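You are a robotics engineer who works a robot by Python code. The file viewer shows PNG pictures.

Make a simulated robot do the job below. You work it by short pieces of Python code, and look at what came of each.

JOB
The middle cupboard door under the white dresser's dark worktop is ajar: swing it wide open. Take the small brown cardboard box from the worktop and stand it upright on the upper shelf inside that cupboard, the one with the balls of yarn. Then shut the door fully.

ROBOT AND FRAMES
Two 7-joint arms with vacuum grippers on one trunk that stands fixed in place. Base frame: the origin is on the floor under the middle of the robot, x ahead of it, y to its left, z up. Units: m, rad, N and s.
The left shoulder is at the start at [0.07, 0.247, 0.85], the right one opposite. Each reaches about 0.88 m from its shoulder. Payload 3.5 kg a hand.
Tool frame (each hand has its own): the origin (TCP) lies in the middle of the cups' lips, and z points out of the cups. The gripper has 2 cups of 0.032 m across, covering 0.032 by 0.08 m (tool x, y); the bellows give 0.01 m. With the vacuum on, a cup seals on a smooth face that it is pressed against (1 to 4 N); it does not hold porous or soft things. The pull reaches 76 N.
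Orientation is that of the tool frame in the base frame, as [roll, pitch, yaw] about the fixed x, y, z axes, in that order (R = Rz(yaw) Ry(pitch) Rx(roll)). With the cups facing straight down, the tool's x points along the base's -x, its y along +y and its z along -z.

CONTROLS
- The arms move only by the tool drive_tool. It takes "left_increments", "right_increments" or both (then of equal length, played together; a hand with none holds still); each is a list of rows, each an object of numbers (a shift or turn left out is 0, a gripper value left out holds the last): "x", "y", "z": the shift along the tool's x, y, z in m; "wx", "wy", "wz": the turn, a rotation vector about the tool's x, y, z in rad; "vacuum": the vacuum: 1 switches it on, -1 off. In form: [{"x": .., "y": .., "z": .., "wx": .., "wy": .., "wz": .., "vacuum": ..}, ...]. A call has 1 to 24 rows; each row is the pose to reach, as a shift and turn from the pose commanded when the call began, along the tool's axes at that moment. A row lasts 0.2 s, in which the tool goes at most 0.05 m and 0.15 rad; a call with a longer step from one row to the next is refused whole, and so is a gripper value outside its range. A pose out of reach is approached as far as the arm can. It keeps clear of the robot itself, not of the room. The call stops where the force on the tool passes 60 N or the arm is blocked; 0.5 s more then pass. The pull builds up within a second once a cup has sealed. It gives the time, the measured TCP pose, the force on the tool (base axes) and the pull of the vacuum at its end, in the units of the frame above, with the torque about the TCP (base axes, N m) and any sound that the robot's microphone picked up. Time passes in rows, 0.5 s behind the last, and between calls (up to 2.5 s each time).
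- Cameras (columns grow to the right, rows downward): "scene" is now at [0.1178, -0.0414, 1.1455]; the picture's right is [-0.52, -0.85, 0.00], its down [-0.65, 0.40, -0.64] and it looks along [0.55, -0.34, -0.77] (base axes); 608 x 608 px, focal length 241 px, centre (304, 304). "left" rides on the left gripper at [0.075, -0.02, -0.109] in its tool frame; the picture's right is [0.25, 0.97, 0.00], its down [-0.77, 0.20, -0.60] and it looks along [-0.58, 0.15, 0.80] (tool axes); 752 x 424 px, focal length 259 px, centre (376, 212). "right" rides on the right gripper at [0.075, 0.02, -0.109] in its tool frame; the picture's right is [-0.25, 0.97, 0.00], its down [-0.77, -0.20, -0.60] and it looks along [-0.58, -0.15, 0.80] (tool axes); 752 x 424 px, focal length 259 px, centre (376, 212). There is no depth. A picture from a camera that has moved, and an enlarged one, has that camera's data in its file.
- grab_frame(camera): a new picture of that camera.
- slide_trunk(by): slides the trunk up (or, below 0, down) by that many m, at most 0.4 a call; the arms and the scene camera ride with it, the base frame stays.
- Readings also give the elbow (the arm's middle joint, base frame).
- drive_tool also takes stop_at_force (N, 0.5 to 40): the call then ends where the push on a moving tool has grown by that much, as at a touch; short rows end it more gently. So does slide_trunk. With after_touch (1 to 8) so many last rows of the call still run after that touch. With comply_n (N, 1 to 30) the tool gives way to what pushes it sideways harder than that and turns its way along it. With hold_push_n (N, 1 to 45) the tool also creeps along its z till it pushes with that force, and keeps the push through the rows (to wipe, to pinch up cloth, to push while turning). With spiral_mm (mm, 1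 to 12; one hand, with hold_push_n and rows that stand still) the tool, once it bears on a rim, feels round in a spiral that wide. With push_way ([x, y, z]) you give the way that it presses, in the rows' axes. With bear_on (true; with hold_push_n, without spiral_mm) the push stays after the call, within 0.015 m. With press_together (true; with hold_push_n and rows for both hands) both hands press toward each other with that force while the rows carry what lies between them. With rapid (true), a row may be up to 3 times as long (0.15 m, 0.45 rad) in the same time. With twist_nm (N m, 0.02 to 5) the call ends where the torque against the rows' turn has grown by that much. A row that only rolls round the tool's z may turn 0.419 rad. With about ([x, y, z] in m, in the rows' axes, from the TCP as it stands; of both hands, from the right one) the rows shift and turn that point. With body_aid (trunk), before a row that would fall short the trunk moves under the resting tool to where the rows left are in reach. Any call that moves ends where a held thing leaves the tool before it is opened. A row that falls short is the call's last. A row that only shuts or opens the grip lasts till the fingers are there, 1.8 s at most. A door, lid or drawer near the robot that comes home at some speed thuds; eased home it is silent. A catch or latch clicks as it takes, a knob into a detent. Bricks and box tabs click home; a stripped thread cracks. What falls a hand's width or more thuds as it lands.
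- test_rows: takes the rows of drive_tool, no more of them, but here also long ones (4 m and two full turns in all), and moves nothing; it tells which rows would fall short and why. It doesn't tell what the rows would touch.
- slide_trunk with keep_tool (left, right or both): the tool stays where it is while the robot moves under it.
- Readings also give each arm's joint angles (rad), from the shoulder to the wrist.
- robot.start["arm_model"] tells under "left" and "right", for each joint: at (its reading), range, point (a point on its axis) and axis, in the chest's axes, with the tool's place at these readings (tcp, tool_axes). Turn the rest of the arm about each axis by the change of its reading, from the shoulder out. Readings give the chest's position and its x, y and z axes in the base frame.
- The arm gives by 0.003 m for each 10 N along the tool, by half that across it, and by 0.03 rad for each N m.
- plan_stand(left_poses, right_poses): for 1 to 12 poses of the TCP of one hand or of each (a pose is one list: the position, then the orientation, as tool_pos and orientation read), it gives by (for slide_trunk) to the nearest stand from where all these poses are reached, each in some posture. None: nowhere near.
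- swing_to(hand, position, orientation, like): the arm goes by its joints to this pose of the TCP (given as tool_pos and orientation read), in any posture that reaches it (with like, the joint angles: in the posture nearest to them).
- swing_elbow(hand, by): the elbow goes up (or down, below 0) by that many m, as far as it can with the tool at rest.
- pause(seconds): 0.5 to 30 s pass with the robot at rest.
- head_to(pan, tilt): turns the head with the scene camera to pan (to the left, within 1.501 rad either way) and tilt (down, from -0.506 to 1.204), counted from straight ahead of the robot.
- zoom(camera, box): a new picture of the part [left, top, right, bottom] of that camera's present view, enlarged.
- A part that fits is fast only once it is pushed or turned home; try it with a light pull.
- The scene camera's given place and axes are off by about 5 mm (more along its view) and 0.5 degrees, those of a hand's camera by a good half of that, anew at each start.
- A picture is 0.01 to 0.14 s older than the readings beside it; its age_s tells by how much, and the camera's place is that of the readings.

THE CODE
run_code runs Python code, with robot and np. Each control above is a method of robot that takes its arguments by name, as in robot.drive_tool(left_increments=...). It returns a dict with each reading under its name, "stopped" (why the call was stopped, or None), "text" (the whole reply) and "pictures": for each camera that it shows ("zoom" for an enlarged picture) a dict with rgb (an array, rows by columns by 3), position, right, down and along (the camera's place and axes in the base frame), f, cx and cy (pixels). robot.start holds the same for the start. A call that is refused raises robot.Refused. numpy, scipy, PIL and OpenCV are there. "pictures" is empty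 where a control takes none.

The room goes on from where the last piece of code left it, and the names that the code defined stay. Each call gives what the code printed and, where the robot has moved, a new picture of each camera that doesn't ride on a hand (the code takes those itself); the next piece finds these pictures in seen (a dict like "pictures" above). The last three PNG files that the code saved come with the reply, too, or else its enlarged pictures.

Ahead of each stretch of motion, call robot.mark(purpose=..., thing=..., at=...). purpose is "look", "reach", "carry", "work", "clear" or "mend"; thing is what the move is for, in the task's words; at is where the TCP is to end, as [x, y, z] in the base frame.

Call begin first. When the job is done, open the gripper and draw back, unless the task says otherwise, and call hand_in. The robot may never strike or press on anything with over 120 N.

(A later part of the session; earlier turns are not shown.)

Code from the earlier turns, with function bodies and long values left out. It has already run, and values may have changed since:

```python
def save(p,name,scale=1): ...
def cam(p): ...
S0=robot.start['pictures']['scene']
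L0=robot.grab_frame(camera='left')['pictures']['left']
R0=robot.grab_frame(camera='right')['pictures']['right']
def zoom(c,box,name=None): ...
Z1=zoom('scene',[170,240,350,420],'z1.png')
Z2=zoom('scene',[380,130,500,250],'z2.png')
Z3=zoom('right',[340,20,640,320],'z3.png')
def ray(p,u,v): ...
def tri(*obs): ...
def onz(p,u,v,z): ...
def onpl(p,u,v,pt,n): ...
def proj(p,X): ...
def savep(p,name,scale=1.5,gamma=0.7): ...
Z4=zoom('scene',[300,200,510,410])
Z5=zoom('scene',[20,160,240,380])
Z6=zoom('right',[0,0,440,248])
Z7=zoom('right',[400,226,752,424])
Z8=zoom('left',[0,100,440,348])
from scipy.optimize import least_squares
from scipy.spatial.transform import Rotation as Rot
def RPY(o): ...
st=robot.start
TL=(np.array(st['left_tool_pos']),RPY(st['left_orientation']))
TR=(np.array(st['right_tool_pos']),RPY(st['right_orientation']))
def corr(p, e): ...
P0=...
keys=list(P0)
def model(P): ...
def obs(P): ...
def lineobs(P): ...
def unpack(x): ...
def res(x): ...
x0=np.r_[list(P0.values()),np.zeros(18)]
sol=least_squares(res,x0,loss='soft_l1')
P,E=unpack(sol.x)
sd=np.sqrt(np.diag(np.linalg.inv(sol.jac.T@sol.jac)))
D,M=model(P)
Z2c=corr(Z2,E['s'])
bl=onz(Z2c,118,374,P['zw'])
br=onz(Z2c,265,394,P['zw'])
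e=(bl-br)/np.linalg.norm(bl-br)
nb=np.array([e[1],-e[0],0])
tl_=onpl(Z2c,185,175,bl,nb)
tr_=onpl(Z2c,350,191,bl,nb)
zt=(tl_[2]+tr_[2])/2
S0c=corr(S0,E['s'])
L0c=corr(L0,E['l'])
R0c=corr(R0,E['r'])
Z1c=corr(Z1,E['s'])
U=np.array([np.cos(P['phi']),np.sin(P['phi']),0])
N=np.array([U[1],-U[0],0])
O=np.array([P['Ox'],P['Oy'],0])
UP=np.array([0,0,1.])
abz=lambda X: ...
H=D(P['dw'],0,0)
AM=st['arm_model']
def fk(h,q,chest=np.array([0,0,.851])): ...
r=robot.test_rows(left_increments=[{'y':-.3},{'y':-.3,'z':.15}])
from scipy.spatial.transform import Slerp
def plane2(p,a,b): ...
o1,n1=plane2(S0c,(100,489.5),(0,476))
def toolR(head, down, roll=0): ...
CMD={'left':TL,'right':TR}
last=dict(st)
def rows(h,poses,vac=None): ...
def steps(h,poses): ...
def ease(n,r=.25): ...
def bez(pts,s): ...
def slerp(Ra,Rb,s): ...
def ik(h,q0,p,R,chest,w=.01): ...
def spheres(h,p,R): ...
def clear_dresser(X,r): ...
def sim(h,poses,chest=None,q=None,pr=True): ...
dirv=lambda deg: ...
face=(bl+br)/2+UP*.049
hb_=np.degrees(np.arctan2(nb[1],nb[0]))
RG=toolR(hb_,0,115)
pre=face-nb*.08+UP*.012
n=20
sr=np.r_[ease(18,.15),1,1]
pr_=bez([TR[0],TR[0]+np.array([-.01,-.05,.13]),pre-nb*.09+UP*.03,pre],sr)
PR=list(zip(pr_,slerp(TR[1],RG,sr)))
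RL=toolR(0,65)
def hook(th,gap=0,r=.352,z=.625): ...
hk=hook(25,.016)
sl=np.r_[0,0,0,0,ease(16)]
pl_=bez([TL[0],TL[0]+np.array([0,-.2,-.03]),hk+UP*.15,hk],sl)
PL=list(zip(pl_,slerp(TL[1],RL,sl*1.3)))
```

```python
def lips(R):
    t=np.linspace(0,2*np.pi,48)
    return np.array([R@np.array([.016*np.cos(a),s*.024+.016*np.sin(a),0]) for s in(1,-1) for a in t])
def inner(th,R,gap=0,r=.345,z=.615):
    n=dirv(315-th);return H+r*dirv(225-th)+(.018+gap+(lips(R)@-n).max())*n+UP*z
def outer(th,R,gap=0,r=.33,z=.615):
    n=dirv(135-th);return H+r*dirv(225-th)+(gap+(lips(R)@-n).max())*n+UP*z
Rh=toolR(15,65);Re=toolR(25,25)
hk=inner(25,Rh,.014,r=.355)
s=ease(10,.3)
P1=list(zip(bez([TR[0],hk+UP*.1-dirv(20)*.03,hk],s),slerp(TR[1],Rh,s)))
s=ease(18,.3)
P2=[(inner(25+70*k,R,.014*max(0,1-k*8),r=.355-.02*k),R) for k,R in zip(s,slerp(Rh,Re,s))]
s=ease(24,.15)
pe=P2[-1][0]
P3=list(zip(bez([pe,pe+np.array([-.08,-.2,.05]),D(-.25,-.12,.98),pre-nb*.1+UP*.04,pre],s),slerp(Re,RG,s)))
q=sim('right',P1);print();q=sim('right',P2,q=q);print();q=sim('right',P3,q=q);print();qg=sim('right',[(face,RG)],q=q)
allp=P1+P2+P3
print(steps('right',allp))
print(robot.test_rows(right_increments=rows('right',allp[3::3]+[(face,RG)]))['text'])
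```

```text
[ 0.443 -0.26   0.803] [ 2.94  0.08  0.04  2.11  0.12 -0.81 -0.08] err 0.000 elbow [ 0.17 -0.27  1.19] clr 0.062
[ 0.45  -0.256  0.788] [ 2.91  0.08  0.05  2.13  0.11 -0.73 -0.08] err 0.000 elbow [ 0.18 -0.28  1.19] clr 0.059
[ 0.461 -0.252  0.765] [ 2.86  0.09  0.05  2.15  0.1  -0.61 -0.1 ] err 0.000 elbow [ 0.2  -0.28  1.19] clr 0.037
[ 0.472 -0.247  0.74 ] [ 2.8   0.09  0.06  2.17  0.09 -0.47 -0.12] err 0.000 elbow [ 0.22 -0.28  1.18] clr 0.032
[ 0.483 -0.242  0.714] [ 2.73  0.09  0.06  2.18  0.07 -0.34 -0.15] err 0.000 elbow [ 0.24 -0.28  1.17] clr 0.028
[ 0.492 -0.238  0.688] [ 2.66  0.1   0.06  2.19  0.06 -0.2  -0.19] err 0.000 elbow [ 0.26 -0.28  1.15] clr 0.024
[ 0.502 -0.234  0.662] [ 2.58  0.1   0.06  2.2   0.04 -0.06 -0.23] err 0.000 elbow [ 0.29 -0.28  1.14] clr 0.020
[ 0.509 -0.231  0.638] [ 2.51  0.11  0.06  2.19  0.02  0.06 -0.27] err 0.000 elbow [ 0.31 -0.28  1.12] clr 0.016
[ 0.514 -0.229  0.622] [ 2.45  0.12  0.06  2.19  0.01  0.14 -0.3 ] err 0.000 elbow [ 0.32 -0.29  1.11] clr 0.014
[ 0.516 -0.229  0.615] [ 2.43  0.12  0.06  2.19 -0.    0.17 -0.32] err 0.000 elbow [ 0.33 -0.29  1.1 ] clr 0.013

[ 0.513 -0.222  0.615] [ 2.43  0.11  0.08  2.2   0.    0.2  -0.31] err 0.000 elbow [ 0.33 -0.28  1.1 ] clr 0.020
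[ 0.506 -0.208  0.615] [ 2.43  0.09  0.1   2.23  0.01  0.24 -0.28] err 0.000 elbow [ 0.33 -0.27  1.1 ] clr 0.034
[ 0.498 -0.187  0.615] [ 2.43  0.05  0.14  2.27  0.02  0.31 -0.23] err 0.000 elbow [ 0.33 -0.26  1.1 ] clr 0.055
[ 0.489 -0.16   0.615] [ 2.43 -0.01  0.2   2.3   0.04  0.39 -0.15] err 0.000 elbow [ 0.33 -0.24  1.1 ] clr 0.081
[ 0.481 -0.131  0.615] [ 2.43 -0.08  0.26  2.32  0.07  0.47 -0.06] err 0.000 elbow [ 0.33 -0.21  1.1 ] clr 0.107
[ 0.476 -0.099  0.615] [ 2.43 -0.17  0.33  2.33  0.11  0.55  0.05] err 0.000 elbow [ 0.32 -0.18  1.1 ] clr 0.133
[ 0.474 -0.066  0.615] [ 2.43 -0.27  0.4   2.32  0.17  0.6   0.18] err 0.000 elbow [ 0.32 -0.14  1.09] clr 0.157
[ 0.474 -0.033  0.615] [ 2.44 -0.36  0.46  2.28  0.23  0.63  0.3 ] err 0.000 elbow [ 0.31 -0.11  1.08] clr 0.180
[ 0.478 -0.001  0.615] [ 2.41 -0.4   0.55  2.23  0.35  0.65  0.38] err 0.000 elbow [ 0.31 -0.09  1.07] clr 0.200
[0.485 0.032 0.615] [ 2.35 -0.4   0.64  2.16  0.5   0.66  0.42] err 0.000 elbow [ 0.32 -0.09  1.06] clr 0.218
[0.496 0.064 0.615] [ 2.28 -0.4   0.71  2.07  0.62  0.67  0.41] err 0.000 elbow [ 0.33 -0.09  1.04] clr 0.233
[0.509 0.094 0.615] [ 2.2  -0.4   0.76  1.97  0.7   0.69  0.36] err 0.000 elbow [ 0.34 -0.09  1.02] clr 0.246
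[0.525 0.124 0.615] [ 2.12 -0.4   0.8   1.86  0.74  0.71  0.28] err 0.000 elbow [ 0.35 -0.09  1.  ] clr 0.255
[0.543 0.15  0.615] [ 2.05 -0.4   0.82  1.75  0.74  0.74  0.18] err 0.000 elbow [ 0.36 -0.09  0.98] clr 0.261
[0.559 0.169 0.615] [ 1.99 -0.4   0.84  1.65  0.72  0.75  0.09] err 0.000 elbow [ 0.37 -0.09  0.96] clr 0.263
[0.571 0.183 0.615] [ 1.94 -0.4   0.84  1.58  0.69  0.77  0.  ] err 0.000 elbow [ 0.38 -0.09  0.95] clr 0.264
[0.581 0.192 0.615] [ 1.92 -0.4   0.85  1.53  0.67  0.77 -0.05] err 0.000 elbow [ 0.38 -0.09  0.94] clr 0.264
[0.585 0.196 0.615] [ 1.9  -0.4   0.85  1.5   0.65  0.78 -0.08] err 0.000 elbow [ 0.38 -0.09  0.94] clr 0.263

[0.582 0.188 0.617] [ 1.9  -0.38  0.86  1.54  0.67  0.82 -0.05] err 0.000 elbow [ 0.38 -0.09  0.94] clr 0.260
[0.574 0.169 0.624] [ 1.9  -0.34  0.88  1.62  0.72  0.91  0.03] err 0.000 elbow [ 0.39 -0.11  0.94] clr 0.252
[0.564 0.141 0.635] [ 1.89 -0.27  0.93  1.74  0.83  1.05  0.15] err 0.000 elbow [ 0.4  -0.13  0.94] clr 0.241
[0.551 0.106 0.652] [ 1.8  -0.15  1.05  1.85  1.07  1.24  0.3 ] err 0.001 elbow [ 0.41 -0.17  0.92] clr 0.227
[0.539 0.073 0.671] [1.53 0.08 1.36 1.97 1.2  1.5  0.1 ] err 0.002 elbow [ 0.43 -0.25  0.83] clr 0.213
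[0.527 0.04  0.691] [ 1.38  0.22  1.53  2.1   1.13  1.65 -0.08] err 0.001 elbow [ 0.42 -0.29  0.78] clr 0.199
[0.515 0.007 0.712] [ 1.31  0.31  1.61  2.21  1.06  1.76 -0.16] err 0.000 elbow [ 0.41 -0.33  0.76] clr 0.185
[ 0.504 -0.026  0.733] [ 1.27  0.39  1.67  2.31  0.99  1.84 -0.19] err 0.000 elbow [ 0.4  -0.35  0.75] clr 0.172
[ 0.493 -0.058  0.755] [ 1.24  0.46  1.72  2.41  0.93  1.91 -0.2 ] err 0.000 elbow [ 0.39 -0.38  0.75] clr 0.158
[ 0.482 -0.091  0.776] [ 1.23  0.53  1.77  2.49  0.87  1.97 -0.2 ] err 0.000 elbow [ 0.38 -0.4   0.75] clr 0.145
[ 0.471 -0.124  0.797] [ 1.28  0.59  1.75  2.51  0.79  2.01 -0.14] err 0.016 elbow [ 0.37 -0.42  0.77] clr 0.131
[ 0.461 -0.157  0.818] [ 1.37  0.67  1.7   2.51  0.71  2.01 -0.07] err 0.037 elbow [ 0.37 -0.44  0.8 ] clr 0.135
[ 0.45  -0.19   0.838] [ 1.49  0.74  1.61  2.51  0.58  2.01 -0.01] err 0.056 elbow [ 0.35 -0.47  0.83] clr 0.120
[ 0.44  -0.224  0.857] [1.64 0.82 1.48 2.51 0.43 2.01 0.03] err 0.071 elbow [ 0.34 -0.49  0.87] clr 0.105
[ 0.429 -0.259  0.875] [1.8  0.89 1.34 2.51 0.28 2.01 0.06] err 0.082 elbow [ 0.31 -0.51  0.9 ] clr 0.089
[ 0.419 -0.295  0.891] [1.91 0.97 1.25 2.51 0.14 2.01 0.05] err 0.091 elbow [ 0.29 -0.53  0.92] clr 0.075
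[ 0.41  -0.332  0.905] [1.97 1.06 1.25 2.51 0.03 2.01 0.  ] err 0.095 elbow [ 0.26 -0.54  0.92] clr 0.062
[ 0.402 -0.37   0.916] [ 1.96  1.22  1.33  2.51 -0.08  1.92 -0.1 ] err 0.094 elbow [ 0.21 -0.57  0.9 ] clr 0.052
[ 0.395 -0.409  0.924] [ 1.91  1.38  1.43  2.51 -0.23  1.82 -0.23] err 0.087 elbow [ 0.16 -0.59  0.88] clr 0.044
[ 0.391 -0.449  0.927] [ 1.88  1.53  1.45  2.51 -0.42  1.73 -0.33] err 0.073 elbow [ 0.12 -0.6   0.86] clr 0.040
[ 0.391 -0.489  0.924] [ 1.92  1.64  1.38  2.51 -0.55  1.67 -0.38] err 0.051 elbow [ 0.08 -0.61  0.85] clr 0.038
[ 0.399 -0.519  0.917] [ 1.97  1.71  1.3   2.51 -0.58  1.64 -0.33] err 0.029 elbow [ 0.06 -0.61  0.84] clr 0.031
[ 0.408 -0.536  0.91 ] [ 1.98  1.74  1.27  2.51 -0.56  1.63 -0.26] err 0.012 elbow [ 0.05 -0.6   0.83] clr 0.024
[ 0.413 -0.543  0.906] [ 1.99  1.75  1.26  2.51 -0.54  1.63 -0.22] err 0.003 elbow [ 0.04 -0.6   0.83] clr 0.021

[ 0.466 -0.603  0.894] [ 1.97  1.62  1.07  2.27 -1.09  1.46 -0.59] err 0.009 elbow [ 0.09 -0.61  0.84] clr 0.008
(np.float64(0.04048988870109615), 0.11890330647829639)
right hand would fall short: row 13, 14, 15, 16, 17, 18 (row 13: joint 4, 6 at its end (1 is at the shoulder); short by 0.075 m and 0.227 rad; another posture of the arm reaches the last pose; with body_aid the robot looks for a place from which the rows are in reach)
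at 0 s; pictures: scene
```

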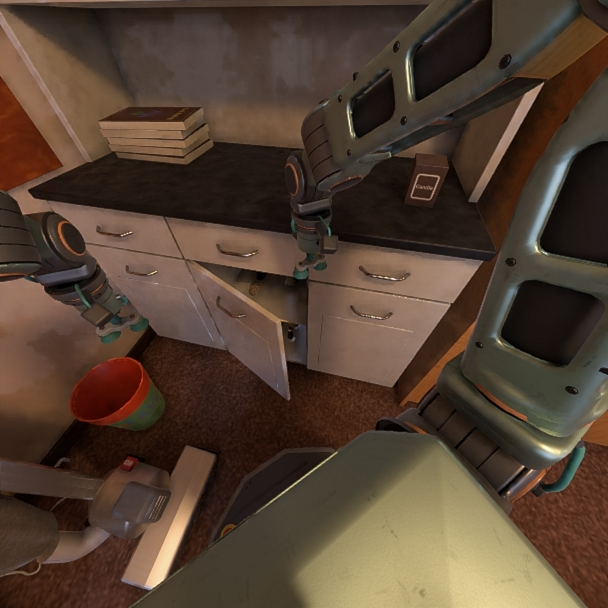

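```python
rng=np.random.default_rng(0)
def allik(h,p,R,cz,n=60):
    lo,hi=np.array(AM[h]['range']).T;out=[]
    for i in range(n):
        q,e=ik(h,rng.uniform(lo,hi),p,R,np.array([0,0,cz]),w=1e-4)
        if e<5e-4 and all(np.abs(q-o).max()>.25 for o in out):out.append(q)
    out.sort(key=lambda q:-fk(h,q,np.array([0,0,cz]))[2][3][2]);return out
for nm,p,R,czs in [('grasp',face,RG,[.85,1.0]),('pre',face-nb*.05+UP*.01,RG,[.85]),('shelf',D(-.05,.08,.422),toolR(-45,0,115),[.85,.7])]:
    for cz in czs:
        print(nm,cz)
        for q in allik('right',p,R,cz,50):
            pts=fk('right',q,np.array([0,0,cz]))[2];print('  ',np.round(q,2),np.round(pts[3],2),np.round(abz(pts[3]),2),np.round(abz(pts[4]),2))
```

```text
grasp 0.85
   [ 2.97  0.54 -0.29  2.26  0.88  1.06  2.34] [ 0.15 -0.44  1.14] [-0.56 -0.2   1.14] [-0.42 -0.08  0.96]
   [ 2.41 -0.2  -0.93  2.27  0.17  0.99  2.82] [ 0.32 -0.2   1.1 ] [-0.28 -0.24  1.1 ] [-0.4  -0.08  0.94]
   [ 2.09 -0.36 -1.28  2.27 -0.11  0.99  3.  ] [ 0.37 -0.15  1.01] [-0.2  -0.24  1.01] [-0.39 -0.08  0.93]
   [ 1.52 -0.36 -1.9   2.27 -0.52  1.01 -3.  ] [ 0.41 -0.15  0.84] [-0.17 -0.21  0.84] [-0.38 -0.08  0.91]
   [ 0.11  1.03 -2.57  2.27  0.65  1.41  0.22] [ 0.11 -0.56  0.69] [-0.68 -0.13  0.69] [-0.52 -0.06  0.88]
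grasp 1.0
   [ 2.51  0.7  -0.57  2.22 -0.79  1.53  1.1 ] [ 0.25 -0.49  1.2 ] [-0.53 -0.09  1.2 ] [-0.51 -0.05  0.94]
   [ 2.66  0.83 -0.46  2.23 -0.22  1.52  1.39] [ 0.2  -0.52  1.19] [-0.59 -0.1   1.19] [-0.49 -0.05  0.96]
   [ 2.71  0.9  -0.39  2.23  0.05  1.52  1.53] [ 0.18 -0.53  1.18] [-0.61 -0.1   1.18] [-0.48 -0.05  0.96]
   [ 2.75  0.99 -0.28  2.23  0.39  1.52  1.7 ] [ 0.17 -0.55  1.16] [-0.63 -0.1   1.16] [-0.47 -0.05  0.97]
   [ 1.94  0.09 -0.5   2.18  1.47  1.06 -2.33] [ 0.41 -0.29  1.1 ] [-0.28 -0.11  1.1 ] [-0.38 -0.08  0.87]
   [2.39 1.37 0.51 2.18 1.47 1.59 2.19] [ 0.15 -0.59  1.04] [-0.67 -0.09  1.04] [-0.43 -0.04  0.97]
   [ 1.52 -0.3  -1.06  2.21  0.91  0.92 -2.1 ] [ 0.42 -0.17  0.97] [-0.18 -0.2   0.97] [-0.39 -0.09  0.86]
   [ 1.11 -0.39 -1.52  2.22  0.56  0.86 -1.92] [ 0.38 -0.14  0.85] [-0.19 -0.25  0.85] [-0.4  -0.09  0.85]
   [ 0.2   0.12 -2.57  2.23 -0.39  0.85 -1.44] [ 0.16 -0.31  0.66] [-0.46 -0.28  0.66] [-0.42 -0.1   0.84]
pre 0.85
   [ 2.77  0.   -0.55  2.43  0.65  1.02  2.78] [ 0.23 -0.26  1.17] [-0.39 -0.27  1.17] [-0.39 -0.13  0.95]
   [ 2.31 -0.4  -1.14  2.43 -0.08  1.02  2.84] [ 0.33 -0.13  1.07] [-0.22 -0.28  1.07] [-0.39 -0.13  0.95]
   [ 0.63  1.77  2.35  2.42 -1.04  1.56 -0.39] [ 0.06 -0.6   0.9 ] [-0.74 -0.14  0.9 ] [-0.5  -0.1   0.85]
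   [ 1.12  1.71  1.95  2.43 -0.9   1.56 -0.38] [ 0.05 -0.6   0.87] [-0.75 -0.15  0.87] [-0.5  -0.1   0.85]
   [ 1.43  1.7   1.69  2.43 -0.84  1.56 -0.37] [ 0.05 -0.6   0.86] [-0.75 -0.15  0.86] [-0.5  -0.1   0.85]
   [ 1.9   1.71  1.28  2.43 -0.75  1.56 -0.37] [ 0.05 -0.6   0.83] [-0.75 -0.15  0.83] [-0.5  -0.1   0.85]
   [-1.15  1.43 -1.94  2.43 -0.73  1.56 -0.37] [ 0.05 -0.6   0.83] [-0.75 -0.15  0.83] [-0.5  -0.1   0.85]
   [ 2.33  1.75  0.92  2.43 -0.64  1.56 -0.36] [ 0.05 -0.6   0.81] [-0.75 -0.15  0.81] [-0.5  -0.1   0.85]
   [ 1.26 -0.18 -2.42  2.42 -1.37  1.04  2.93] [ 0.41 -0.2   0.76] [-0.21 -0.17  0.76] [-0.39 -0.13  0.94]
   [ 2.77  1.86  0.61  2.43 -0.43  1.56 -0.34] [ 0.06 -0.59  0.76] [-0.74 -0.15  0.76] [-0.5  -0.1   0.85]
   [-0.29  1.24 -2.57  2.43 -0.36  1.56 -0.34] [ 0.07 -0.59  0.75] [-0.73 -0.15  0.75] [-0.5  -0.1   0.85]
   [ 0.85  0.24 -2.2   2.42  1.47  1.57 -0.21] [ 0.34 -0.35  0.64] [-0.37 -0.12  0.64] [-0.5  -0.1   0.86]
   [ 0.26  0.78 -2.57  2.43  0.41  1.56 -0.28] [ 0.16 -0.51  0.62] [-0.61 -0.14  0.62] [-0.5  -0.1   0.85]
shelf 0.85
   [1.06 0.09 1.04 0.67 0.33 1.49 1.51] [ 0.37 -0.25  0.66] [-0.27 -0.17  0.66] [-0.09 -0.12  0.49]
   [ 1.03  0.13  1.05  0.7  -0.07  1.51  1.15] [ 0.37 -0.27  0.65] [-0.29 -0.16  0.65] [-0.11 -0.11  0.47]
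   [ 0.89 -0.26 -2.57  0.07 -0.83 -0.92 -1.09] [ 0.36 -0.17  0.65] [-0.23 -0.24  0.65] [-0.05 -0.16  0.48]
   [ 1.02 -0.13  0.8   0.28  0.84  1.18  2.05] [ 0.36 -0.18  0.65] [-0.23 -0.23  0.65] [-0.05 -0.14  0.49]
   [ 0.98  0.13  1.06  0.66 -0.37  1.48  0.88] [ 0.36 -0.27  0.64] [-0.29 -0.17  0.64] [-0.12 -0.12  0.46]
   [ 0.91  0.09  1.12  0.53 -0.65  1.39  0.6 ] [ 0.34 -0.25  0.62] [-0.29 -0.19  0.62] [-0.13 -0.12  0.43]
   [ 0.78 -0.4  -1.62  0.51  0.67 -0.73 -2.57] [ 0.31 -0.14  0.61] [-0.24 -0.3   0.61] [-0.1  -0.17  0.43]
   [ 0.81 -0.02  1.31  0.27 -0.84  1.17  0.38] [ 0.32 -0.21  0.6 ] [-0.28 -0.23  0.6 ] [-0.12 -0.14  0.42]
   [ 0.66 -0.38 -2.53  0.61 -0.5  -0.75 -1.46] [ 0.3  -0.13  0.6 ] [-0.24 -0.31  0.6 ] [-0.07 -0.17  0.47]
   [ 0.78 -0.17 -1.67  0.04  0.82 -0.96 -2.75] [ 0.32 -0.22  0.6 ] [-0.28 -0.23  0.6 ] [-0.11 -0.15  0.42]
shelf 0.7
   [ 1.51 -0.31  0.09  1.    1.41  0.46  3.  ] [ 0.41 -0.13  0.65] [-0.17 -0.23  0.65] [-0.02 -0.18  0.44]
   [ 1.33  0.37  1.03  1.29 -0.37  1.76  0.73] [ 0.4  -0.35  0.6 ] [-0.33 -0.08  0.6 ] [-0.12 -0.1   0.44]
   [ 1.32  0.39  1.11  1.31 -0.11  1.76  0.93] [ 0.4  -0.36  0.6 ] [-0.33 -0.08  0.6 ] [-0.12 -0.1   0.46]
   [1.3  0.39 1.21 1.31 0.21 1.76 1.16] [ 0.4  -0.36  0.6 ] [-0.33 -0.08  0.6 ] [-0.11 -0.1   0.47]
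   [ 1.33  0.33  0.93  1.24 -0.71  1.77  0.48] [ 0.4  -0.34  0.6 ] [-0.32 -0.09  0.6 ] [-0.13 -0.09  0.43]
   [1.23 0.21 1.5  0.97 1.46 1.77 2.2 ] [ 0.4  -0.29  0.58] [-0.28 -0.12  0.58] [-0.04 -0.09  0.5 ]
   [ 1.24  0.21  0.85  0.98 -1.45  1.77 -0.18] [ 0.4  -0.3   0.56] [-0.29 -0.12  0.56] [-0.11 -0.09  0.38]
   [ 0.72  0.06  2.19  0.97 -1.47  0.59 -0.93] [ 0.32 -0.24  0.44] [-0.31 -0.21  0.44] [-0.06 -0.17  0.38]
   [ 0.61 -0.07  2.57  1.05 -1.31  0.27 -1.1 ] [ 0.29 -0.21  0.42] [-0.3  -0.26  0.42] [-0.05 -0.18  0.4 ]
at 0 s; pictures: none, as the robot has not moved
```

```python
from scipy.interpolate import PchipInterpolator
SH=np.array([.0707,-.2473,0])
def cyl(az,r,z): return SH+r*dirv(az)+UP*z
def path(keys_,n,r=.2,rotw=.2):
    # keys_: (pos,(head,down,roll))
    K=np.array([np.r_[p,np.radians(a)*rotw] for p,a in keys_]);L=np.r_[0,np.cumsum(np.linalg.norm(np.diff(K,axis=0),axis=1))]
    f=PchipInterpolator(L,K);c=f(np.linspace(0,L[-1],600));L2=np.r_[0,np.cumsum(np.linalg.norm(np.diff(c,axis=0),axis=1))]
    X=np.array([np.interp(ease(n,r)*L2[-1],L2,c[:,k]) for k in range(6)]).T
    return [(x[:3],toolR(*np.degrees(x[3:]/rotw))) for x in X]
for roll in(112,-115):
    RG=toolR(hb_,0,roll);pre=face-nb*.05+UP*.006
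    P3=path([(pe,(25,25,0)),(cyl(24,.56,.75),(18,12,roll*.35)),(cyl(5,.515,.9),(2,3,roll*.75)),(cyl(-20,.495,.915),(-24,0,roll)),(pre,(hb_,0,roll))],24,.12)
    q=sim('right',P1+P2,pr=False);q=sim('right',P3+[(face,RG)],q=q)
    put=D(-.04,.085,.425)
    P4=path([(face,(hb_,0,roll)),(face+UP*.03-nb*.01,(hb_,0,roll)),(cyl(-10,.51,.93),(-14,0,roll)),(cyl(12,.5,.92),(6,0,roll)),(cyl(20,.5,.75),(10,0,roll)),(cyl(14,.52,.5),(0,0,roll)),(put+UP*.02,(-20,0,roll))],30)
    print();sim('right',P4,q=q)
    print(steps('right',P1+P2+P3))
    print(robot.test_rows(right_increments=rows('right',[P1[-1],P2[8],P2[-1]]+P3[2::3]+[(face,RG)]+P4[2::3]+[(put,P4[-1][1])]))['text'])
```

```text
0.632] [1.57 0.31 0.99 2.1  1.01 1.85 1.91] err 0.000 elbow [ 0.42 -0.33  0.84] clr 0.108
[ 0.554 -0.094  0.584] [1.51 0.24 0.89 1.98 1.   1.88 2.02] err 0.000 elbow [ 0.42 -0.31  0.81] clr 0.098
[ 0.562 -0.105  0.538] [1.45 0.18 0.8  1.84 0.98 1.88 2.1 ] err 0.000 elbow [ 0.42 -0.29  0.79] clr 0.085
[ 0.577 -0.123  0.498] [1.39 0.14 0.73 1.68 0.94 1.84 2.17] err 0.000 elbow [ 0.42 -0.28  0.76] clr 0.063
[ 0.604 -0.152  0.474] [1.37 0.11 0.66 1.54 0.91 1.76 2.22] err 0.000 elbow [ 0.42 -0.27  0.76] clr 0.024
[ 0.634 -0.183  0.46 ] [1.36 0.09 0.59 1.4  0.86 1.64 2.26] err 0.000 elbow [ 0.41 -0.26  0.75] clr -0.018
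[ 0.662 -0.21   0.452] [1.35 0.07 0.53 1.28 0.81 1.53 2.27] err 0.000 elbow [ 0.41 -0.26  0.75] clr -0.018
[ 0.684 -0.233  0.447] [1.34 0.06 0.48 1.18 0.76 1.44 2.26] err 0.000 elbow [ 0.41 -0.25  0.75] clr -0.030
[ 0.701 -0.249  0.446] [1.33 0.05 0.45 1.1  0.73 1.37 2.24] err 0.000 elbow [ 0.41 -0.25  0.74] clr -0.030
[ 0.712 -0.261  0.445] [1.32 0.05 0.43 1.03 0.7  1.32 2.23] err 0.000 elbow [ 0.41 -0.25  0.74] clr -0.036
[ 0.718 -0.267  0.445] [1.32 0.05 0.43 1.   0.69 1.29 2.22] err 0.000 elbow [ 0.41 -0.25  0.73] clr -0.036
(np.float64(0.044019965174808974), 0.1499948917960732)
right hand would fall short: row 18, 19, 20, 21, 22, 23 (row 18: joint 5, 7 at its end (1 is at the shoulder); short by 0.137 m and 0.017 rad; another posture of the arm reaches the last pose; with body_aid the robot looks for a place from which the rows are in reach)
[0.585 0.186 0.621] [ 1.93 -0.39  0.84  1.54  0.65  0.8  -0.09] err 0.000 elbow [ 0.38 -0.09  0.94] clr 0.256
[0.585 0.163 0.634] [ 1.98 -0.35  0.82  1.64  0.65  0.84 -0.1 ] err 0.000 elbow [ 0.38 -0.1   0.96] clr 0.240
[0.584 0.128 0.654] [ 2.06 -0.31  0.78  1.76  0.65  0.9  -0.12] err 0.000 elbow [ 0.38 -0.12  0.99] clr 0.216
[0.583 0.092 0.676] [ 2.14 -0.27  0.74  1.87  0.66  0.95 -0.16] err 0.000 elbow [ 0.37 -0.13  1.02] clr 0.192
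[0.583 0.056 0.698] [ 2.22 -0.24  0.7   1.97  0.66  1.   -0.2 ] err 0.000 elbow [ 0.36 -0.14  1.04] clr 0.168
[0.582 0.022 0.721] [ 2.3  -0.22  0.65  2.06  0.65  1.04 -0.25] err 0.000 elbow [ 0.34 -0.15  1.06] clr 0.145
[ 0.582 -0.012  0.745] [ 2.38 -0.2   0.59  2.13  0.62  1.07 -0.33] err 0.000 elbow [ 0.33 -0.16  1.09] clr 0.123
[ 0.582 -0.044  0.77 ] [ 2.47 -0.18  0.52  2.2   0.57  1.08 -0.44] err 0.000 elbow [ 0.31 -0.17  1.11] clr 0.103
[ 0.583 -0.072  0.799] [ 2.56 -0.16  0.46  2.24  0.5   1.08 -0.58] err 0.000 elbow [ 0.29 -0.18  1.13] clr 0.103
[ 0.583 -0.099  0.828] [ 2.65 -0.13  0.4   2.28  0.43  1.06 -0.73] err 0.001 elbow [ 0.26 -0.19  1.15] clr 0.082
[ 0.583 -0.127  0.856] [ 2.73 -0.1   0.34  2.3   0.37  1.03 -0.9 ] err 0.000 elbow [ 0.24 -0.2   1.16] clr 0.077
[ 0.584 -0.156  0.881] [ 2.79 -0.07  0.28  2.31  0.33  1.   -1.07] err 0.000 elbow [ 0.22 -0.21  1.18] clr 0.060
[ 0.584 -0.191  0.898] [ 2.83 -0.05  0.21  2.32  0.3   0.99 -1.23] err 0.000 elbow [ 0.21 -0.22  1.18] clr 0.044
[ 0.582 -0.23   0.904] [ 2.85 -0.02  0.13  2.34  0.28  1.   -1.37] err 0.000 elbow [ 0.2  -0.24  1.19] clr 0.025
[ 0.577 -0.268  0.908] [ 2.86 -0.01  0.06  2.35  0.29  1.02 -1.48] err 0.000 elbow [ 0.2  -0.24  1.19] clr 0.021
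[ 0.569 -0.307  0.911] [ 2.87  0.   -0.01  2.37  0.31  1.03 -1.56] err 0.000 elbow [ 0.2  -0.25  1.19] clr 0.024
[ 0.558 -0.347  0.913] [ 2.88  0.01 -0.09  2.38  0.34  1.04 -1.62] err 0.000 elbow [ 0.19 -0.25  1.19] clr 0.027
[ 0.546 -0.388  0.915] [ 2.88  0.02 -0.16  2.39  0.39  1.04 -1.63] err 0.000 elbow [ 0.19 -0.26  1.19] clr 0.029
[ 0.531 -0.43   0.915] [ 2.87  0.03 -0.23  2.39  0.44  1.03 -1.58] err 0.000 elbow [ 0.19 -0.26  1.19] clr 0.030
[ 0.51  -0.469  0.913] [ 2.86  0.03 -0.3   2.4   0.51  1.03 -1.5 ] err 0.000 elbow [ 0.2  -0.27  1.19] clr 0.028
[ 0.485 -0.505  0.91 ] [ 2.83  0.02 -0.38  2.41  0.59  1.03 -1.39] err 0.000 elbow [ 0.21 -0.27  1.18] clr 0.025
[ 0.459 -0.537  0.905] [ 2.8   0.02 -0.45  2.42  0.66  1.04 -1.29] err 0.000 elbow [ 0.22 -0.27  1.18] clr 0.020
[ 0.441 -0.557  0.902] [ 2.77  0.02 -0.5   2.43  0.7   1.04 -1.21] err 0.000 elbow [ 0.23 -0.27  1.17] clr 0.017
[ 0.433 -0.566  0.9  ] [ 2.75  0.03 -0.52  2.43  0.73  1.04 -1.18] err 0.000 elbow [ 0.23 -0.27  1.17] clr 0.015
[ 0.466 -0.603  0.894] [ 2.72  0.12 -0.57  2.27  0.54  1.02 -1.4 ] err 0.001 elbow [ 0.24 -0.31  1.16] clr 0.008

[ 0.464 -0.602  0.903] [ 2.76  0.11 -0.58  2.28  0.5   1.   -1.46] err 0.000 elbow [ 0.23 -0.31  1.17] clr 0.017
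[ 0.461 -0.598  0.92 ] [ 2.82  0.1  -0.59  2.28  0.45  0.96 -1.53] err 0.000 elbow [ 0.21 -0.3   1.18] clr 0.034
[ 0.465 -0.577  0.926] [ 2.83  0.05 -0.55  2.31  0.48  0.94 -1.48] err 0.000 elbow [ 0.21 -0.28  1.18] clr 0.041
[ 0.48  -0.55   0.927] [ 2.83  0.   -0.5   2.33  0.49  0.94 -1.45] err 0.000 elbow [ 0.21 -0.26  1.18] clr 0.042
[ 0.499 -0.516  0.928] [ 2.83 -0.03 -0.44  2.34  0.47  0.94 -1.46] err 0.000 elbow [ 0.21 -0.25  1.18] clr 0.043
[ 0.522 -0.478  0.929] [ 2.84 -0.06 -0.37  2.34  0.43  0.94 -1.49] err 0.000 elbow [ 0.2  -0.24  1.18] clr 0.044
[ 0.542 -0.439  0.93 ] [ 2.85 -0.08 -0.31  2.33  0.37  0.95 -1.54] err 0.000 elbow [ 0.2  -0.23  1.19] clr 0.045
[ 0.56  -0.398  0.93 ] [ 2.86 -0.09 -0.24  2.32  0.3   0.96 -1.6 ] err 0.000 elbow [ 0.2  -0.22  1.19] clr 0.045
[ 0.571 -0.355  0.93 ] [ 2.87 -0.11 -0.18  2.32  0.24  0.97 -1.65] err 0.000 elbow [ 0.19 -0.21  1.19] clr 0.045
[ 0.573 -0.31   0.93 ] [ 2.89 -0.14 -0.11  2.34  0.22  0.98 -1.66] err 0.000 elbow [ 0.19 -0.2   1.19] clr 0.045
[ 0.571 -0.265  0.929] [ 2.91 -0.19 -0.03  2.36  0.21  0.98 -1.64] err 0.000 elbow [ 0.18 -0.18  1.19] clr 0.044
[ 0.568 -0.219  0.927] [ 2.93 -0.24  0.05  2.37  0.21  0.99 -1.6 ] err 0.000 elbow [ 0.17 -0.16  1.18] clr 0.052
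[ 0.563 -0.173  0.924] [ 2.95 -0.31  0.14  2.37  0.24  0.99 -1.52] err 0.000 elbow [ 0.16 -0.13  1.18] clr 0.073
[ 0.557 -0.129  0.911] [ 2.95 -0.4   0.25  2.37  0.38  0.99 -1.34] err 0.001 elbow [ 0.16 -0.1   1.17] clr 0.097
[ 0.55  -0.104  0.87 ] [ 2.77 -0.4   0.44  2.37  0.9   1.05 -0.98] err 0.003 elbow [ 0.21 -0.1   1.14] clr 0.110
[ 0.545 -0.088  0.825] [ 2.51 -0.4   0.54  2.35  1.47  1.07 -0.58] err 0.007 elbow [ 0.28 -0.09  1.1 ] clr 0.121
[ 0.541 -0.078  0.777] [ 2.4  -0.4   0.53  2.3   1.47  1.1  -0.63] err 0.028 elbow [ 0.31 -0.09  1.07] clr 0.117
[ 0.541 -0.077  0.728] [ 2.26 -0.4   0.49  2.22  1.47  1.14 -0.65] err 0.046 elbow [ 0.34 -0.09  1.04] clr 0.112
[ 0.543 -0.08   0.68 ] [ 2.12 -0.4   0.43  2.12  1.47  1.19 -0.67] err 0.059 elbow [ 0.36 -0.1   1.  ] clr 0.110
[ 0.548 -0.086  0.632] [ 1.96 -0.4   0.36  2.    1.47  1.22 -0.69] err 0.067 elbow [ 0.38 -0.1   0.95] clr 0.107
[ 0.554 -0.094  0.584] [ 1.79 -0.4   0.29  1.85  1.47  1.24 -0.7 ] err 0.070 elbow [ 0.39 -0.1   0.89] clr 0.098
[ 0.562 -0.105  0.538] [ 1.62 -0.4   0.21  1.67  1.47  1.23 -0.7 ] err 0.067 elbow [ 0.4  -0.1   0.84] clr 0.084
[ 0.577 -0.123  0.498] [ 1.45 -0.4   0.12  1.47  1.47  1.19 -0.68] err 0.055 elbow [ 0.39 -0.1   0.78] clr 0.062
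[ 0.604 -0.152  0.474] [ 1.34 -0.4   0.01  1.32  1.47  1.1  -0.64] err 0.033 elbow [ 0.38 -0.11  0.75] clr 0.024
[ 0.634 -0.183  0.46 ] [ 1.26 -0.4  -0.09  1.21  1.47  1.   -0.59] err 0.005 elbow [ 0.38 -0.11  0.72] clr -0.018
[ 0.662 -0.21   0.452] [ 1.25 -0.36 -0.12  1.11  1.34  0.95 -0.71] err 0.000 elbow [ 0.38 -0.12  0.72] clr -0.018
[ 0.684 -0.233  0.447] [ 1.24 -0.33 -0.16  1.02  1.23  0.89 -0.81] err 0.000 elbow [ 0.38 -0.14  0.71] clr -0.030
[ 0.701 -0.249  0.446] [ 1.22 -0.3  -0.18  0.94  1.15  0.84 -0.89] err 0.000 elbow [ 0.38 -0.15  0.71] clr -0.030
[ 0.712 -0.261  0.445] [ 1.21 -0.28 -0.2   0.88  1.1   0.8  -0.94] err 0.000 elbow [ 0.38 -0.15  0.7 ] clr -0.036
[ 0.718 -0.267  0.445] [ 1.2  -0.27 -0.2   0.85  1.08  0.78 -0.97] err 0.000 elbow [ 0.38 -0.16  0.7 ] clr -0.036
(np.float64(0.044232883868082475), 0.14523129986645109)
right hand would fall short: row 18, 19, 20, 21, 22, 23 (row 18: the arm would meet the robot's body; short by 0.147 m and 0.017 rad; another posture of the arm reaches the last pose; with body_aid the robot looks for a place from which the rows are in reach)
at 0 s; pictures: scene
```

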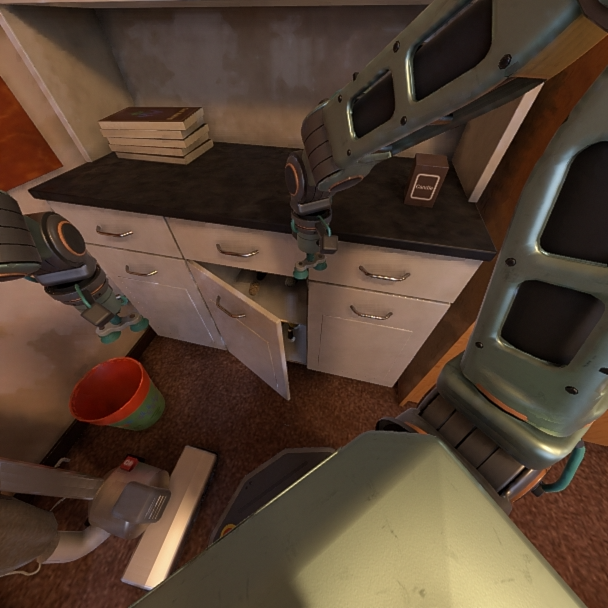

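```python
CL=np.array([0,0,.52])
for roll in(112,):
    RG=toolR(hb_,0,roll)
    P3=path([(pe,(25,25,0)),(cyl(24,.56,.75),(18,12,roll*.35)),(cyl(5,.515,.9),(2,3,roll*.75)),(cyl(-20,.495,.915),(-24,0,roll)),(pre,(hb_,0,roll))],24,.12)
    q=sim('right',P1+P2+P3,pr=False);q=sim('right',[(face,RG)],q=q)
    P4=path([(face,(hb_,0,roll)),(face+UP*.03-nb*.01,(hb_,0,roll)),(cyl(-10,.51,.925),(-14,0,roll)),(cyl(18,.51,.90),(10,0,roll))],8)
    q=sim('right',P4,q=q);print()
    P5=path([(cyl(18,.51,.57),(10,0,roll)),(cyl(10,.56,.46),(-3,0,roll)),(put+UP*.02,(-18,0,roll))],8)
    q=sim('right',P5,q=q,chest=CL);print()
    P6=path([(put,(-18,0,roll)),(put-.1*dirv(-18),(-18,5,roll)),(np.array([.48,-.26,.39]),(-12,40,roll)),(np.array([.38,-.3,.36]),(-12,80,roll))],8)
    q=sim('right',P6,q=q,chest=CL);print()
wait=np.array([.66,.265,.80]);aw=(-50,50,0)
PLw=path([(TL[0],(0,90,0)),(wait,aw)],10,.3)
q=sim('left',PLw);print(steps('left',PLw))
s=np.linspace(0,1,12)
PC=[(outer(92*(1-k),R,r=.325,z=.47),R) for k,R in zip(s,slerp(toolR(-55,50),toolR(-45,0),s))]
q=sim('left',PC,q=q,chest=CL)
print(robot.test_rows(left_increments=rows('left',PLw[1::2]+[(p+UP*.33,R) for p,R in PC]))['text'])
```

```text
[ 0.466 -0.603  0.894] [ 2.97  0.6  -0.22  2.26  1.01  1.08  2.32] err 0.003 elbow [ 0.15 -0.45  1.13] clr 0.008
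[ 0.46  -0.59   0.924] [ 2.97  0.32 -0.37  2.29  0.75  0.97  2.36] err 0.001 elbow [ 0.16 -0.37  1.18] clr 0.039
[ 0.497 -0.52   0.925] [ 2.92  0.24 -0.23  2.33  0.76  0.97  2.43] err 0.000 elbow [ 0.17 -0.34  1.18] clr 0.039
[ 0.538 -0.448  0.925] [ 2.9   0.21 -0.1   2.33  0.67  0.98  2.35] err 0.000 elbow [ 0.18 -0.32  1.18] clr 0.039
[ 0.568 -0.372  0.925] [2.89 0.19 0.02 2.32 0.55 0.99 2.23] err 0.000 elbow [ 0.19 -0.31  1.18] clr 0.039
[ 0.573 -0.289  0.924] [2.88 0.11 0.15 2.35 0.52 1.01 2.26] err 0.000 elbow [ 0.19 -0.28  1.19] clr 0.038
[ 0.57  -0.204  0.916] [ 2.85 -0.02  0.29  2.36  0.58  1.02  2.4 ] err 0.001 elbow [ 0.2  -0.23  1.19] clr 0.058
[ 0.562 -0.124  0.905] [ 2.84 -0.18  0.43  2.35  0.68  1.01  2.59] err 0.001 elbow [ 0.2  -0.17  1.18] clr 0.109
[ 0.556 -0.09   0.9  ] [ 2.84 -0.26  0.49  2.34  0.73  1.    2.68] err 0.000 elbow [ 0.2  -0.14  1.17] clr 0.135

[ 0.562 -0.094  0.553] [ 2.79 -0.32  0.47  2.32  0.82  1.01  2.8 ] err 0.000 elbow [ 0.21 -0.12  0.82] clr 0.092
[ 0.578 -0.107  0.515] [ 2.59 -0.3   0.49  2.27  1.13  1.04  3.  ] err 0.003 elbow [ 0.27 -0.13  0.79] clr 0.072
[ 0.598 -0.126  0.48 ] [ 2.34 -0.1   0.62  2.17  1.47  1.11  3.  ] err 0.006 elbow [ 0.34 -0.19  0.75] clr 0.045
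[ 0.625 -0.153  0.459] [ 2.25 -0.1   0.55  2.07  1.47  1.11  3.  ] err 0.003 elbow [ 0.36 -0.2   0.72] clr 0.009
[ 0.653 -0.185  0.452] [ 2.22 -0.06  0.5   1.98  1.38  1.09  2.9 ] err 0.000 elbow [ 0.37 -0.21  0.71] clr -0.018
[ 0.681 -0.219  0.447] [ 2.21 -0.02  0.43  1.88  1.21  1.06  2.75] err 0.000 elbow [ 0.37 -0.23  0.71] clr -0.030
[ 0.707 -0.252  0.445] [2.2  0.   0.36 1.79 1.07 1.02 2.63] err 0.000 elbow [ 0.38 -0.24  0.71] clr -0.032
[ 0.718 -0.267  0.445] [2.19 0.01 0.33 1.75 1.02 1.   2.58] err 0.000 elbow [ 0.38 -0.24  0.7 ] clr -0.036

[ 0.691 -0.255  0.425] [ 2.14 -0.01  0.38  1.81  1.23  1.03  2.78] err 0.000 elbow [ 0.39 -0.23  0.69] clr -0.030
[ 0.629 -0.236  0.425] [ 2.2  -0.02  0.48  2.03  1.47  0.96  3.  ] err 0.008 elbow [ 0.38 -0.23  0.71] clr -0.018
[ 0.567 -0.24   0.418] [2.29 0.07 0.57 2.29 1.47 0.89 3.  ] err 0.008 elbow [ 0.36 -0.26  0.74] clr -0.015
[ 0.518 -0.25   0.402] [2.37 0.26 0.66 2.47 1.32 0.79 2.78] err 0.001 elbow [ 0.33 -0.32  0.75] clr 0.007
[ 0.472 -0.262  0.388] [2.52 0.44 0.63 2.51 1.03 0.53 2.41] err 0.009 elbow [ 0.28 -0.38  0.77] clr 0.027
[ 0.429 -0.276  0.376] [2.68 0.52 0.49 2.51 0.82 0.22 2.2 ] err 0.012 elbow [ 0.24 -0.41  0.79] clr 0.042
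[ 0.394 -0.292  0.365] [ 2.75  0.62  0.42  2.51  0.8  -0.05  2.08] err 0.001 elbow [ 0.21 -0.45  0.78] clr 0.052
[ 0.38 -0.3   0.36] [ 2.76  0.66  0.39  2.49  0.8  -0.18  2.02] err 0.000 elbow [ 0.21 -0.46  0.78] clr 0.055

[0.508 0.109 0.783] [ 2.69 -0.03  0.41  1.83  0.23 -0.84  0.18] err 0.000 elbow [0.25 0.22 1.16] clr 0.278
[0.52  0.122 0.785] [ 2.7  -0.03  0.37  1.84  0.21 -0.79  0.08] err 0.000 elbow [0.25 0.23 1.16] clr 0.280
[0.539 0.142 0.787] [ 2.71 -0.    0.31  1.85  0.18 -0.7  -0.06] err 0.000 elbow [0.25 0.24 1.16] clr 0.283
[0.56  0.163 0.789] [ 2.7   0.04  0.25  1.85  0.13 -0.61 -0.22] err 0.000 elbow [0.25 0.25 1.16] clr 0.287
[0.581 0.184 0.791] [ 2.69  0.1   0.19  1.84  0.07 -0.54 -0.38] err 0.000 elbow [0.25 0.28 1.16] clr 0.290
[0.602 0.206 0.794] [ 2.67  0.17  0.14  1.81 -0.01 -0.49 -0.54] err 0.000 elbow [0.26 0.3  1.15] clr 0.294
[0.623 0.227 0.796] [ 2.63  0.26  0.1   1.75 -0.1  -0.48 -0.7 ] err 0.000 elbow [0.27 0.33 1.14] clr 0.298
[0.642 0.247 0.798] [ 2.58  0.34  0.08  1.67 -0.19 -0.51 -0.83] err 0.000 elbow [0.28 0.36 1.12] clr 0.301
[0.654 0.259 0.799] [ 2.54  0.39  0.08  1.61 -0.25 -0.55 -0.9 ] err 0.000 elbow [0.28 0.38 1.11] clr 0.301
[0.66  0.265 0.8  ] [ 2.51  0.42  0.08  1.57 -0.28 -0.58 -0.93] err 0.000 elbow [0.29 0.39 1.1 ] clr 0.300
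(np.float64(0.029913728579784103), 0.14759767514429056)
[0.632 0.225 0.47 ] [ 2.56  0.39  0.1   1.67 -0.3  -0.55 -0.95] err 0.000 elbow [0.28 0.38 0.78] clr 0.271
[0.595 0.194 0.47 ] [ 2.64  0.4   0.11  1.87 -0.3  -0.37 -0.96] err 0.000 elbow [0.26 0.38 0.8 ] clr 0.276
[0.563 0.156 0.47 ] [ 2.69  0.4   0.15  2.04 -0.31 -0.19 -0.95] err 0.000 elbow [0.24 0.38 0.8 ] clr 0.273
[0.537 0.114 0.47 ] [ 2.7   0.37  0.21  2.17 -0.32  0.01 -0.92] err 0.000 elbow [0.24 0.37 0.81] clr 0.263
[0.517 0.068 0.47 ] [ 2.67  0.32  0.3   2.25 -0.33  0.21 -0.88] err 0.000 elbow [0.25 0.35 0.81] clr 0.245
[0.504 0.019 0.47 ] [ 2.63  0.23  0.4   2.29 -0.34  0.41 -0.81] err 0.000 elbow [0.27 0.32 0.81] clr 0.220
[ 0.499 -0.032  0.47 ] [ 2.58  0.11  0.5   2.27 -0.32  0.59 -0.72] err 0.000 elbow [0.28 0.27 0.81] clr 0.188
[ 0.502 -0.084  0.47 ] [ 2.53 -0.01  0.59  2.2  -0.27  0.72 -0.61] err 0.000 elbow [0.29 0.23 0.8 ] clr 0.150
[ 0.514 -0.135  0.47 ] [ 2.47 -0.12  0.67  2.08 -0.18  0.82 -0.51] err 0.000 elbow [0.31 0.18 0.78] clr 0.106
[ 0.534 -0.184  0.47 ] [ 2.39 -0.21  0.73  1.92 -0.1   0.86 -0.45] err 0.000 elbow [0.32 0.15 0.76] clr 0.058
[ 0.561 -0.229  0.47 ] [ 2.3  -0.3   0.75  1.73 -0.07  0.88 -0.44] err 0.000 elbow [0.34 0.12 0.73] clr 0.007
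[ 0.595 -0.27   0.47 ] [ 2.19 -0.39  0.72  1.5  -0.09  0.86 -0.44] err 0.000 elbow [0.35 0.09 0.69] clr -0.018
every row is in reach
at 0 s; pictures: scene
```

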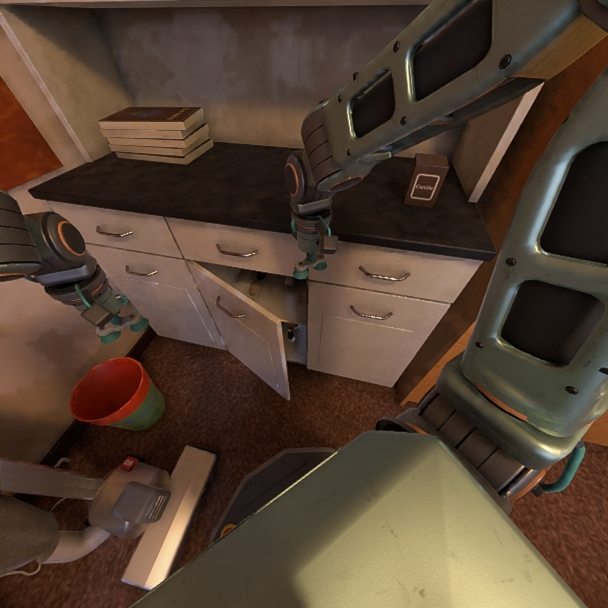

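```python
def meas(h,r=None):
    r=r or last;return np.array(r[h+'_tool_pos']),RPY(r[h+'_orientation'])
def go(left=None,right=None,lv=None,rv=None,test=True,**kw):
    global last
    a={}
    if left:a['left_increments']=rows('left',left,lv)
    if right:a['right_increments']=rows('right',right,rv)
    if test:
        t=robot.test_rows(**a)['text']
        if 'every row is in reach' not in t: raise Exception(t)
    r=robot.drive_tool(**a,**kw);last=r
    for h,ps in(('left',left),('right',right)):
        if ps: CMD[h]=meas(h) if r['stopped'] else (np.array(ps[-1][0]),ps[-1][1])
    print(r['text']);return r
wait=np.array([.665,.275,.81])
PLw=path([(TL[0],(0,90,0)),(wait,aw)],10,.28)
print(steps('left',PLw),steps('right',P1))
robot.mark(purpose='reach',thing='middle cupboard door',at=hk.tolist())
r=go(left=PLw,right=P1)
print(r['pictures'].keys())
R1=robot.grab_frame(camera='right')['pictures']['right'];savep(R1,'r.png',2)
L1=robot.grab_frame(camera='left')['pictures']['left'];savep(L1,'l.png',1.5)
```

```text
(np.float64(0.030783943172963697), 0.14450652138845566) (np.float64(0.02796406643967422), 0.06688238513499892)
time: 2.5
left_tool_pos: [0.6649, 0.2735, 0.8087]
left_orientation: [3.141, 0.697, 2.272]
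left_ft_force: [0.0, -1.2, 0.3]
left_torque: [-0.03, -0.01, 0.0]
left_pull: 0.0
left_joint angles: [2.515, 0.421, 0.072, 1.531, -0.291, -0.614, -0.918]
left_elbow: [0.2842, 0.3915, 1.0962]
right_tool_pos: [0.5169, -0.2285, 0.6161]
right_orientation: [3.141, 0.434, -2.885]
right_ft_force: [0.0, -0.2, 0.1]
right_torque: [-0.02, 0.02, -0.04]
right_pull: 0.1
right_joint angles: [2.436, 0.119, 0.061, 2.18, -0.002, 0.155, -0.316]
right_elbow: [0.324, -0.2868, 1.1024]
left joints allow a turn about the tool's z of: [2.618, -4.538]
right joints allow a turn about the tool's z of: [3.491, -2.793]
trunk travel left (down, up): [-0.346, 0.494]
chest position: [0.0007, -0.0005, 0.8519]
chest axes: [[1.0, 0.0, -0.0001], [0.0, 1.0, 0.0], [0.0001, 0.0, 1.0]]
head pan, tilt: [-0.55, 0.873]
dict_keys([])
at 2 s; pictures: scene, r.png, l.png
```

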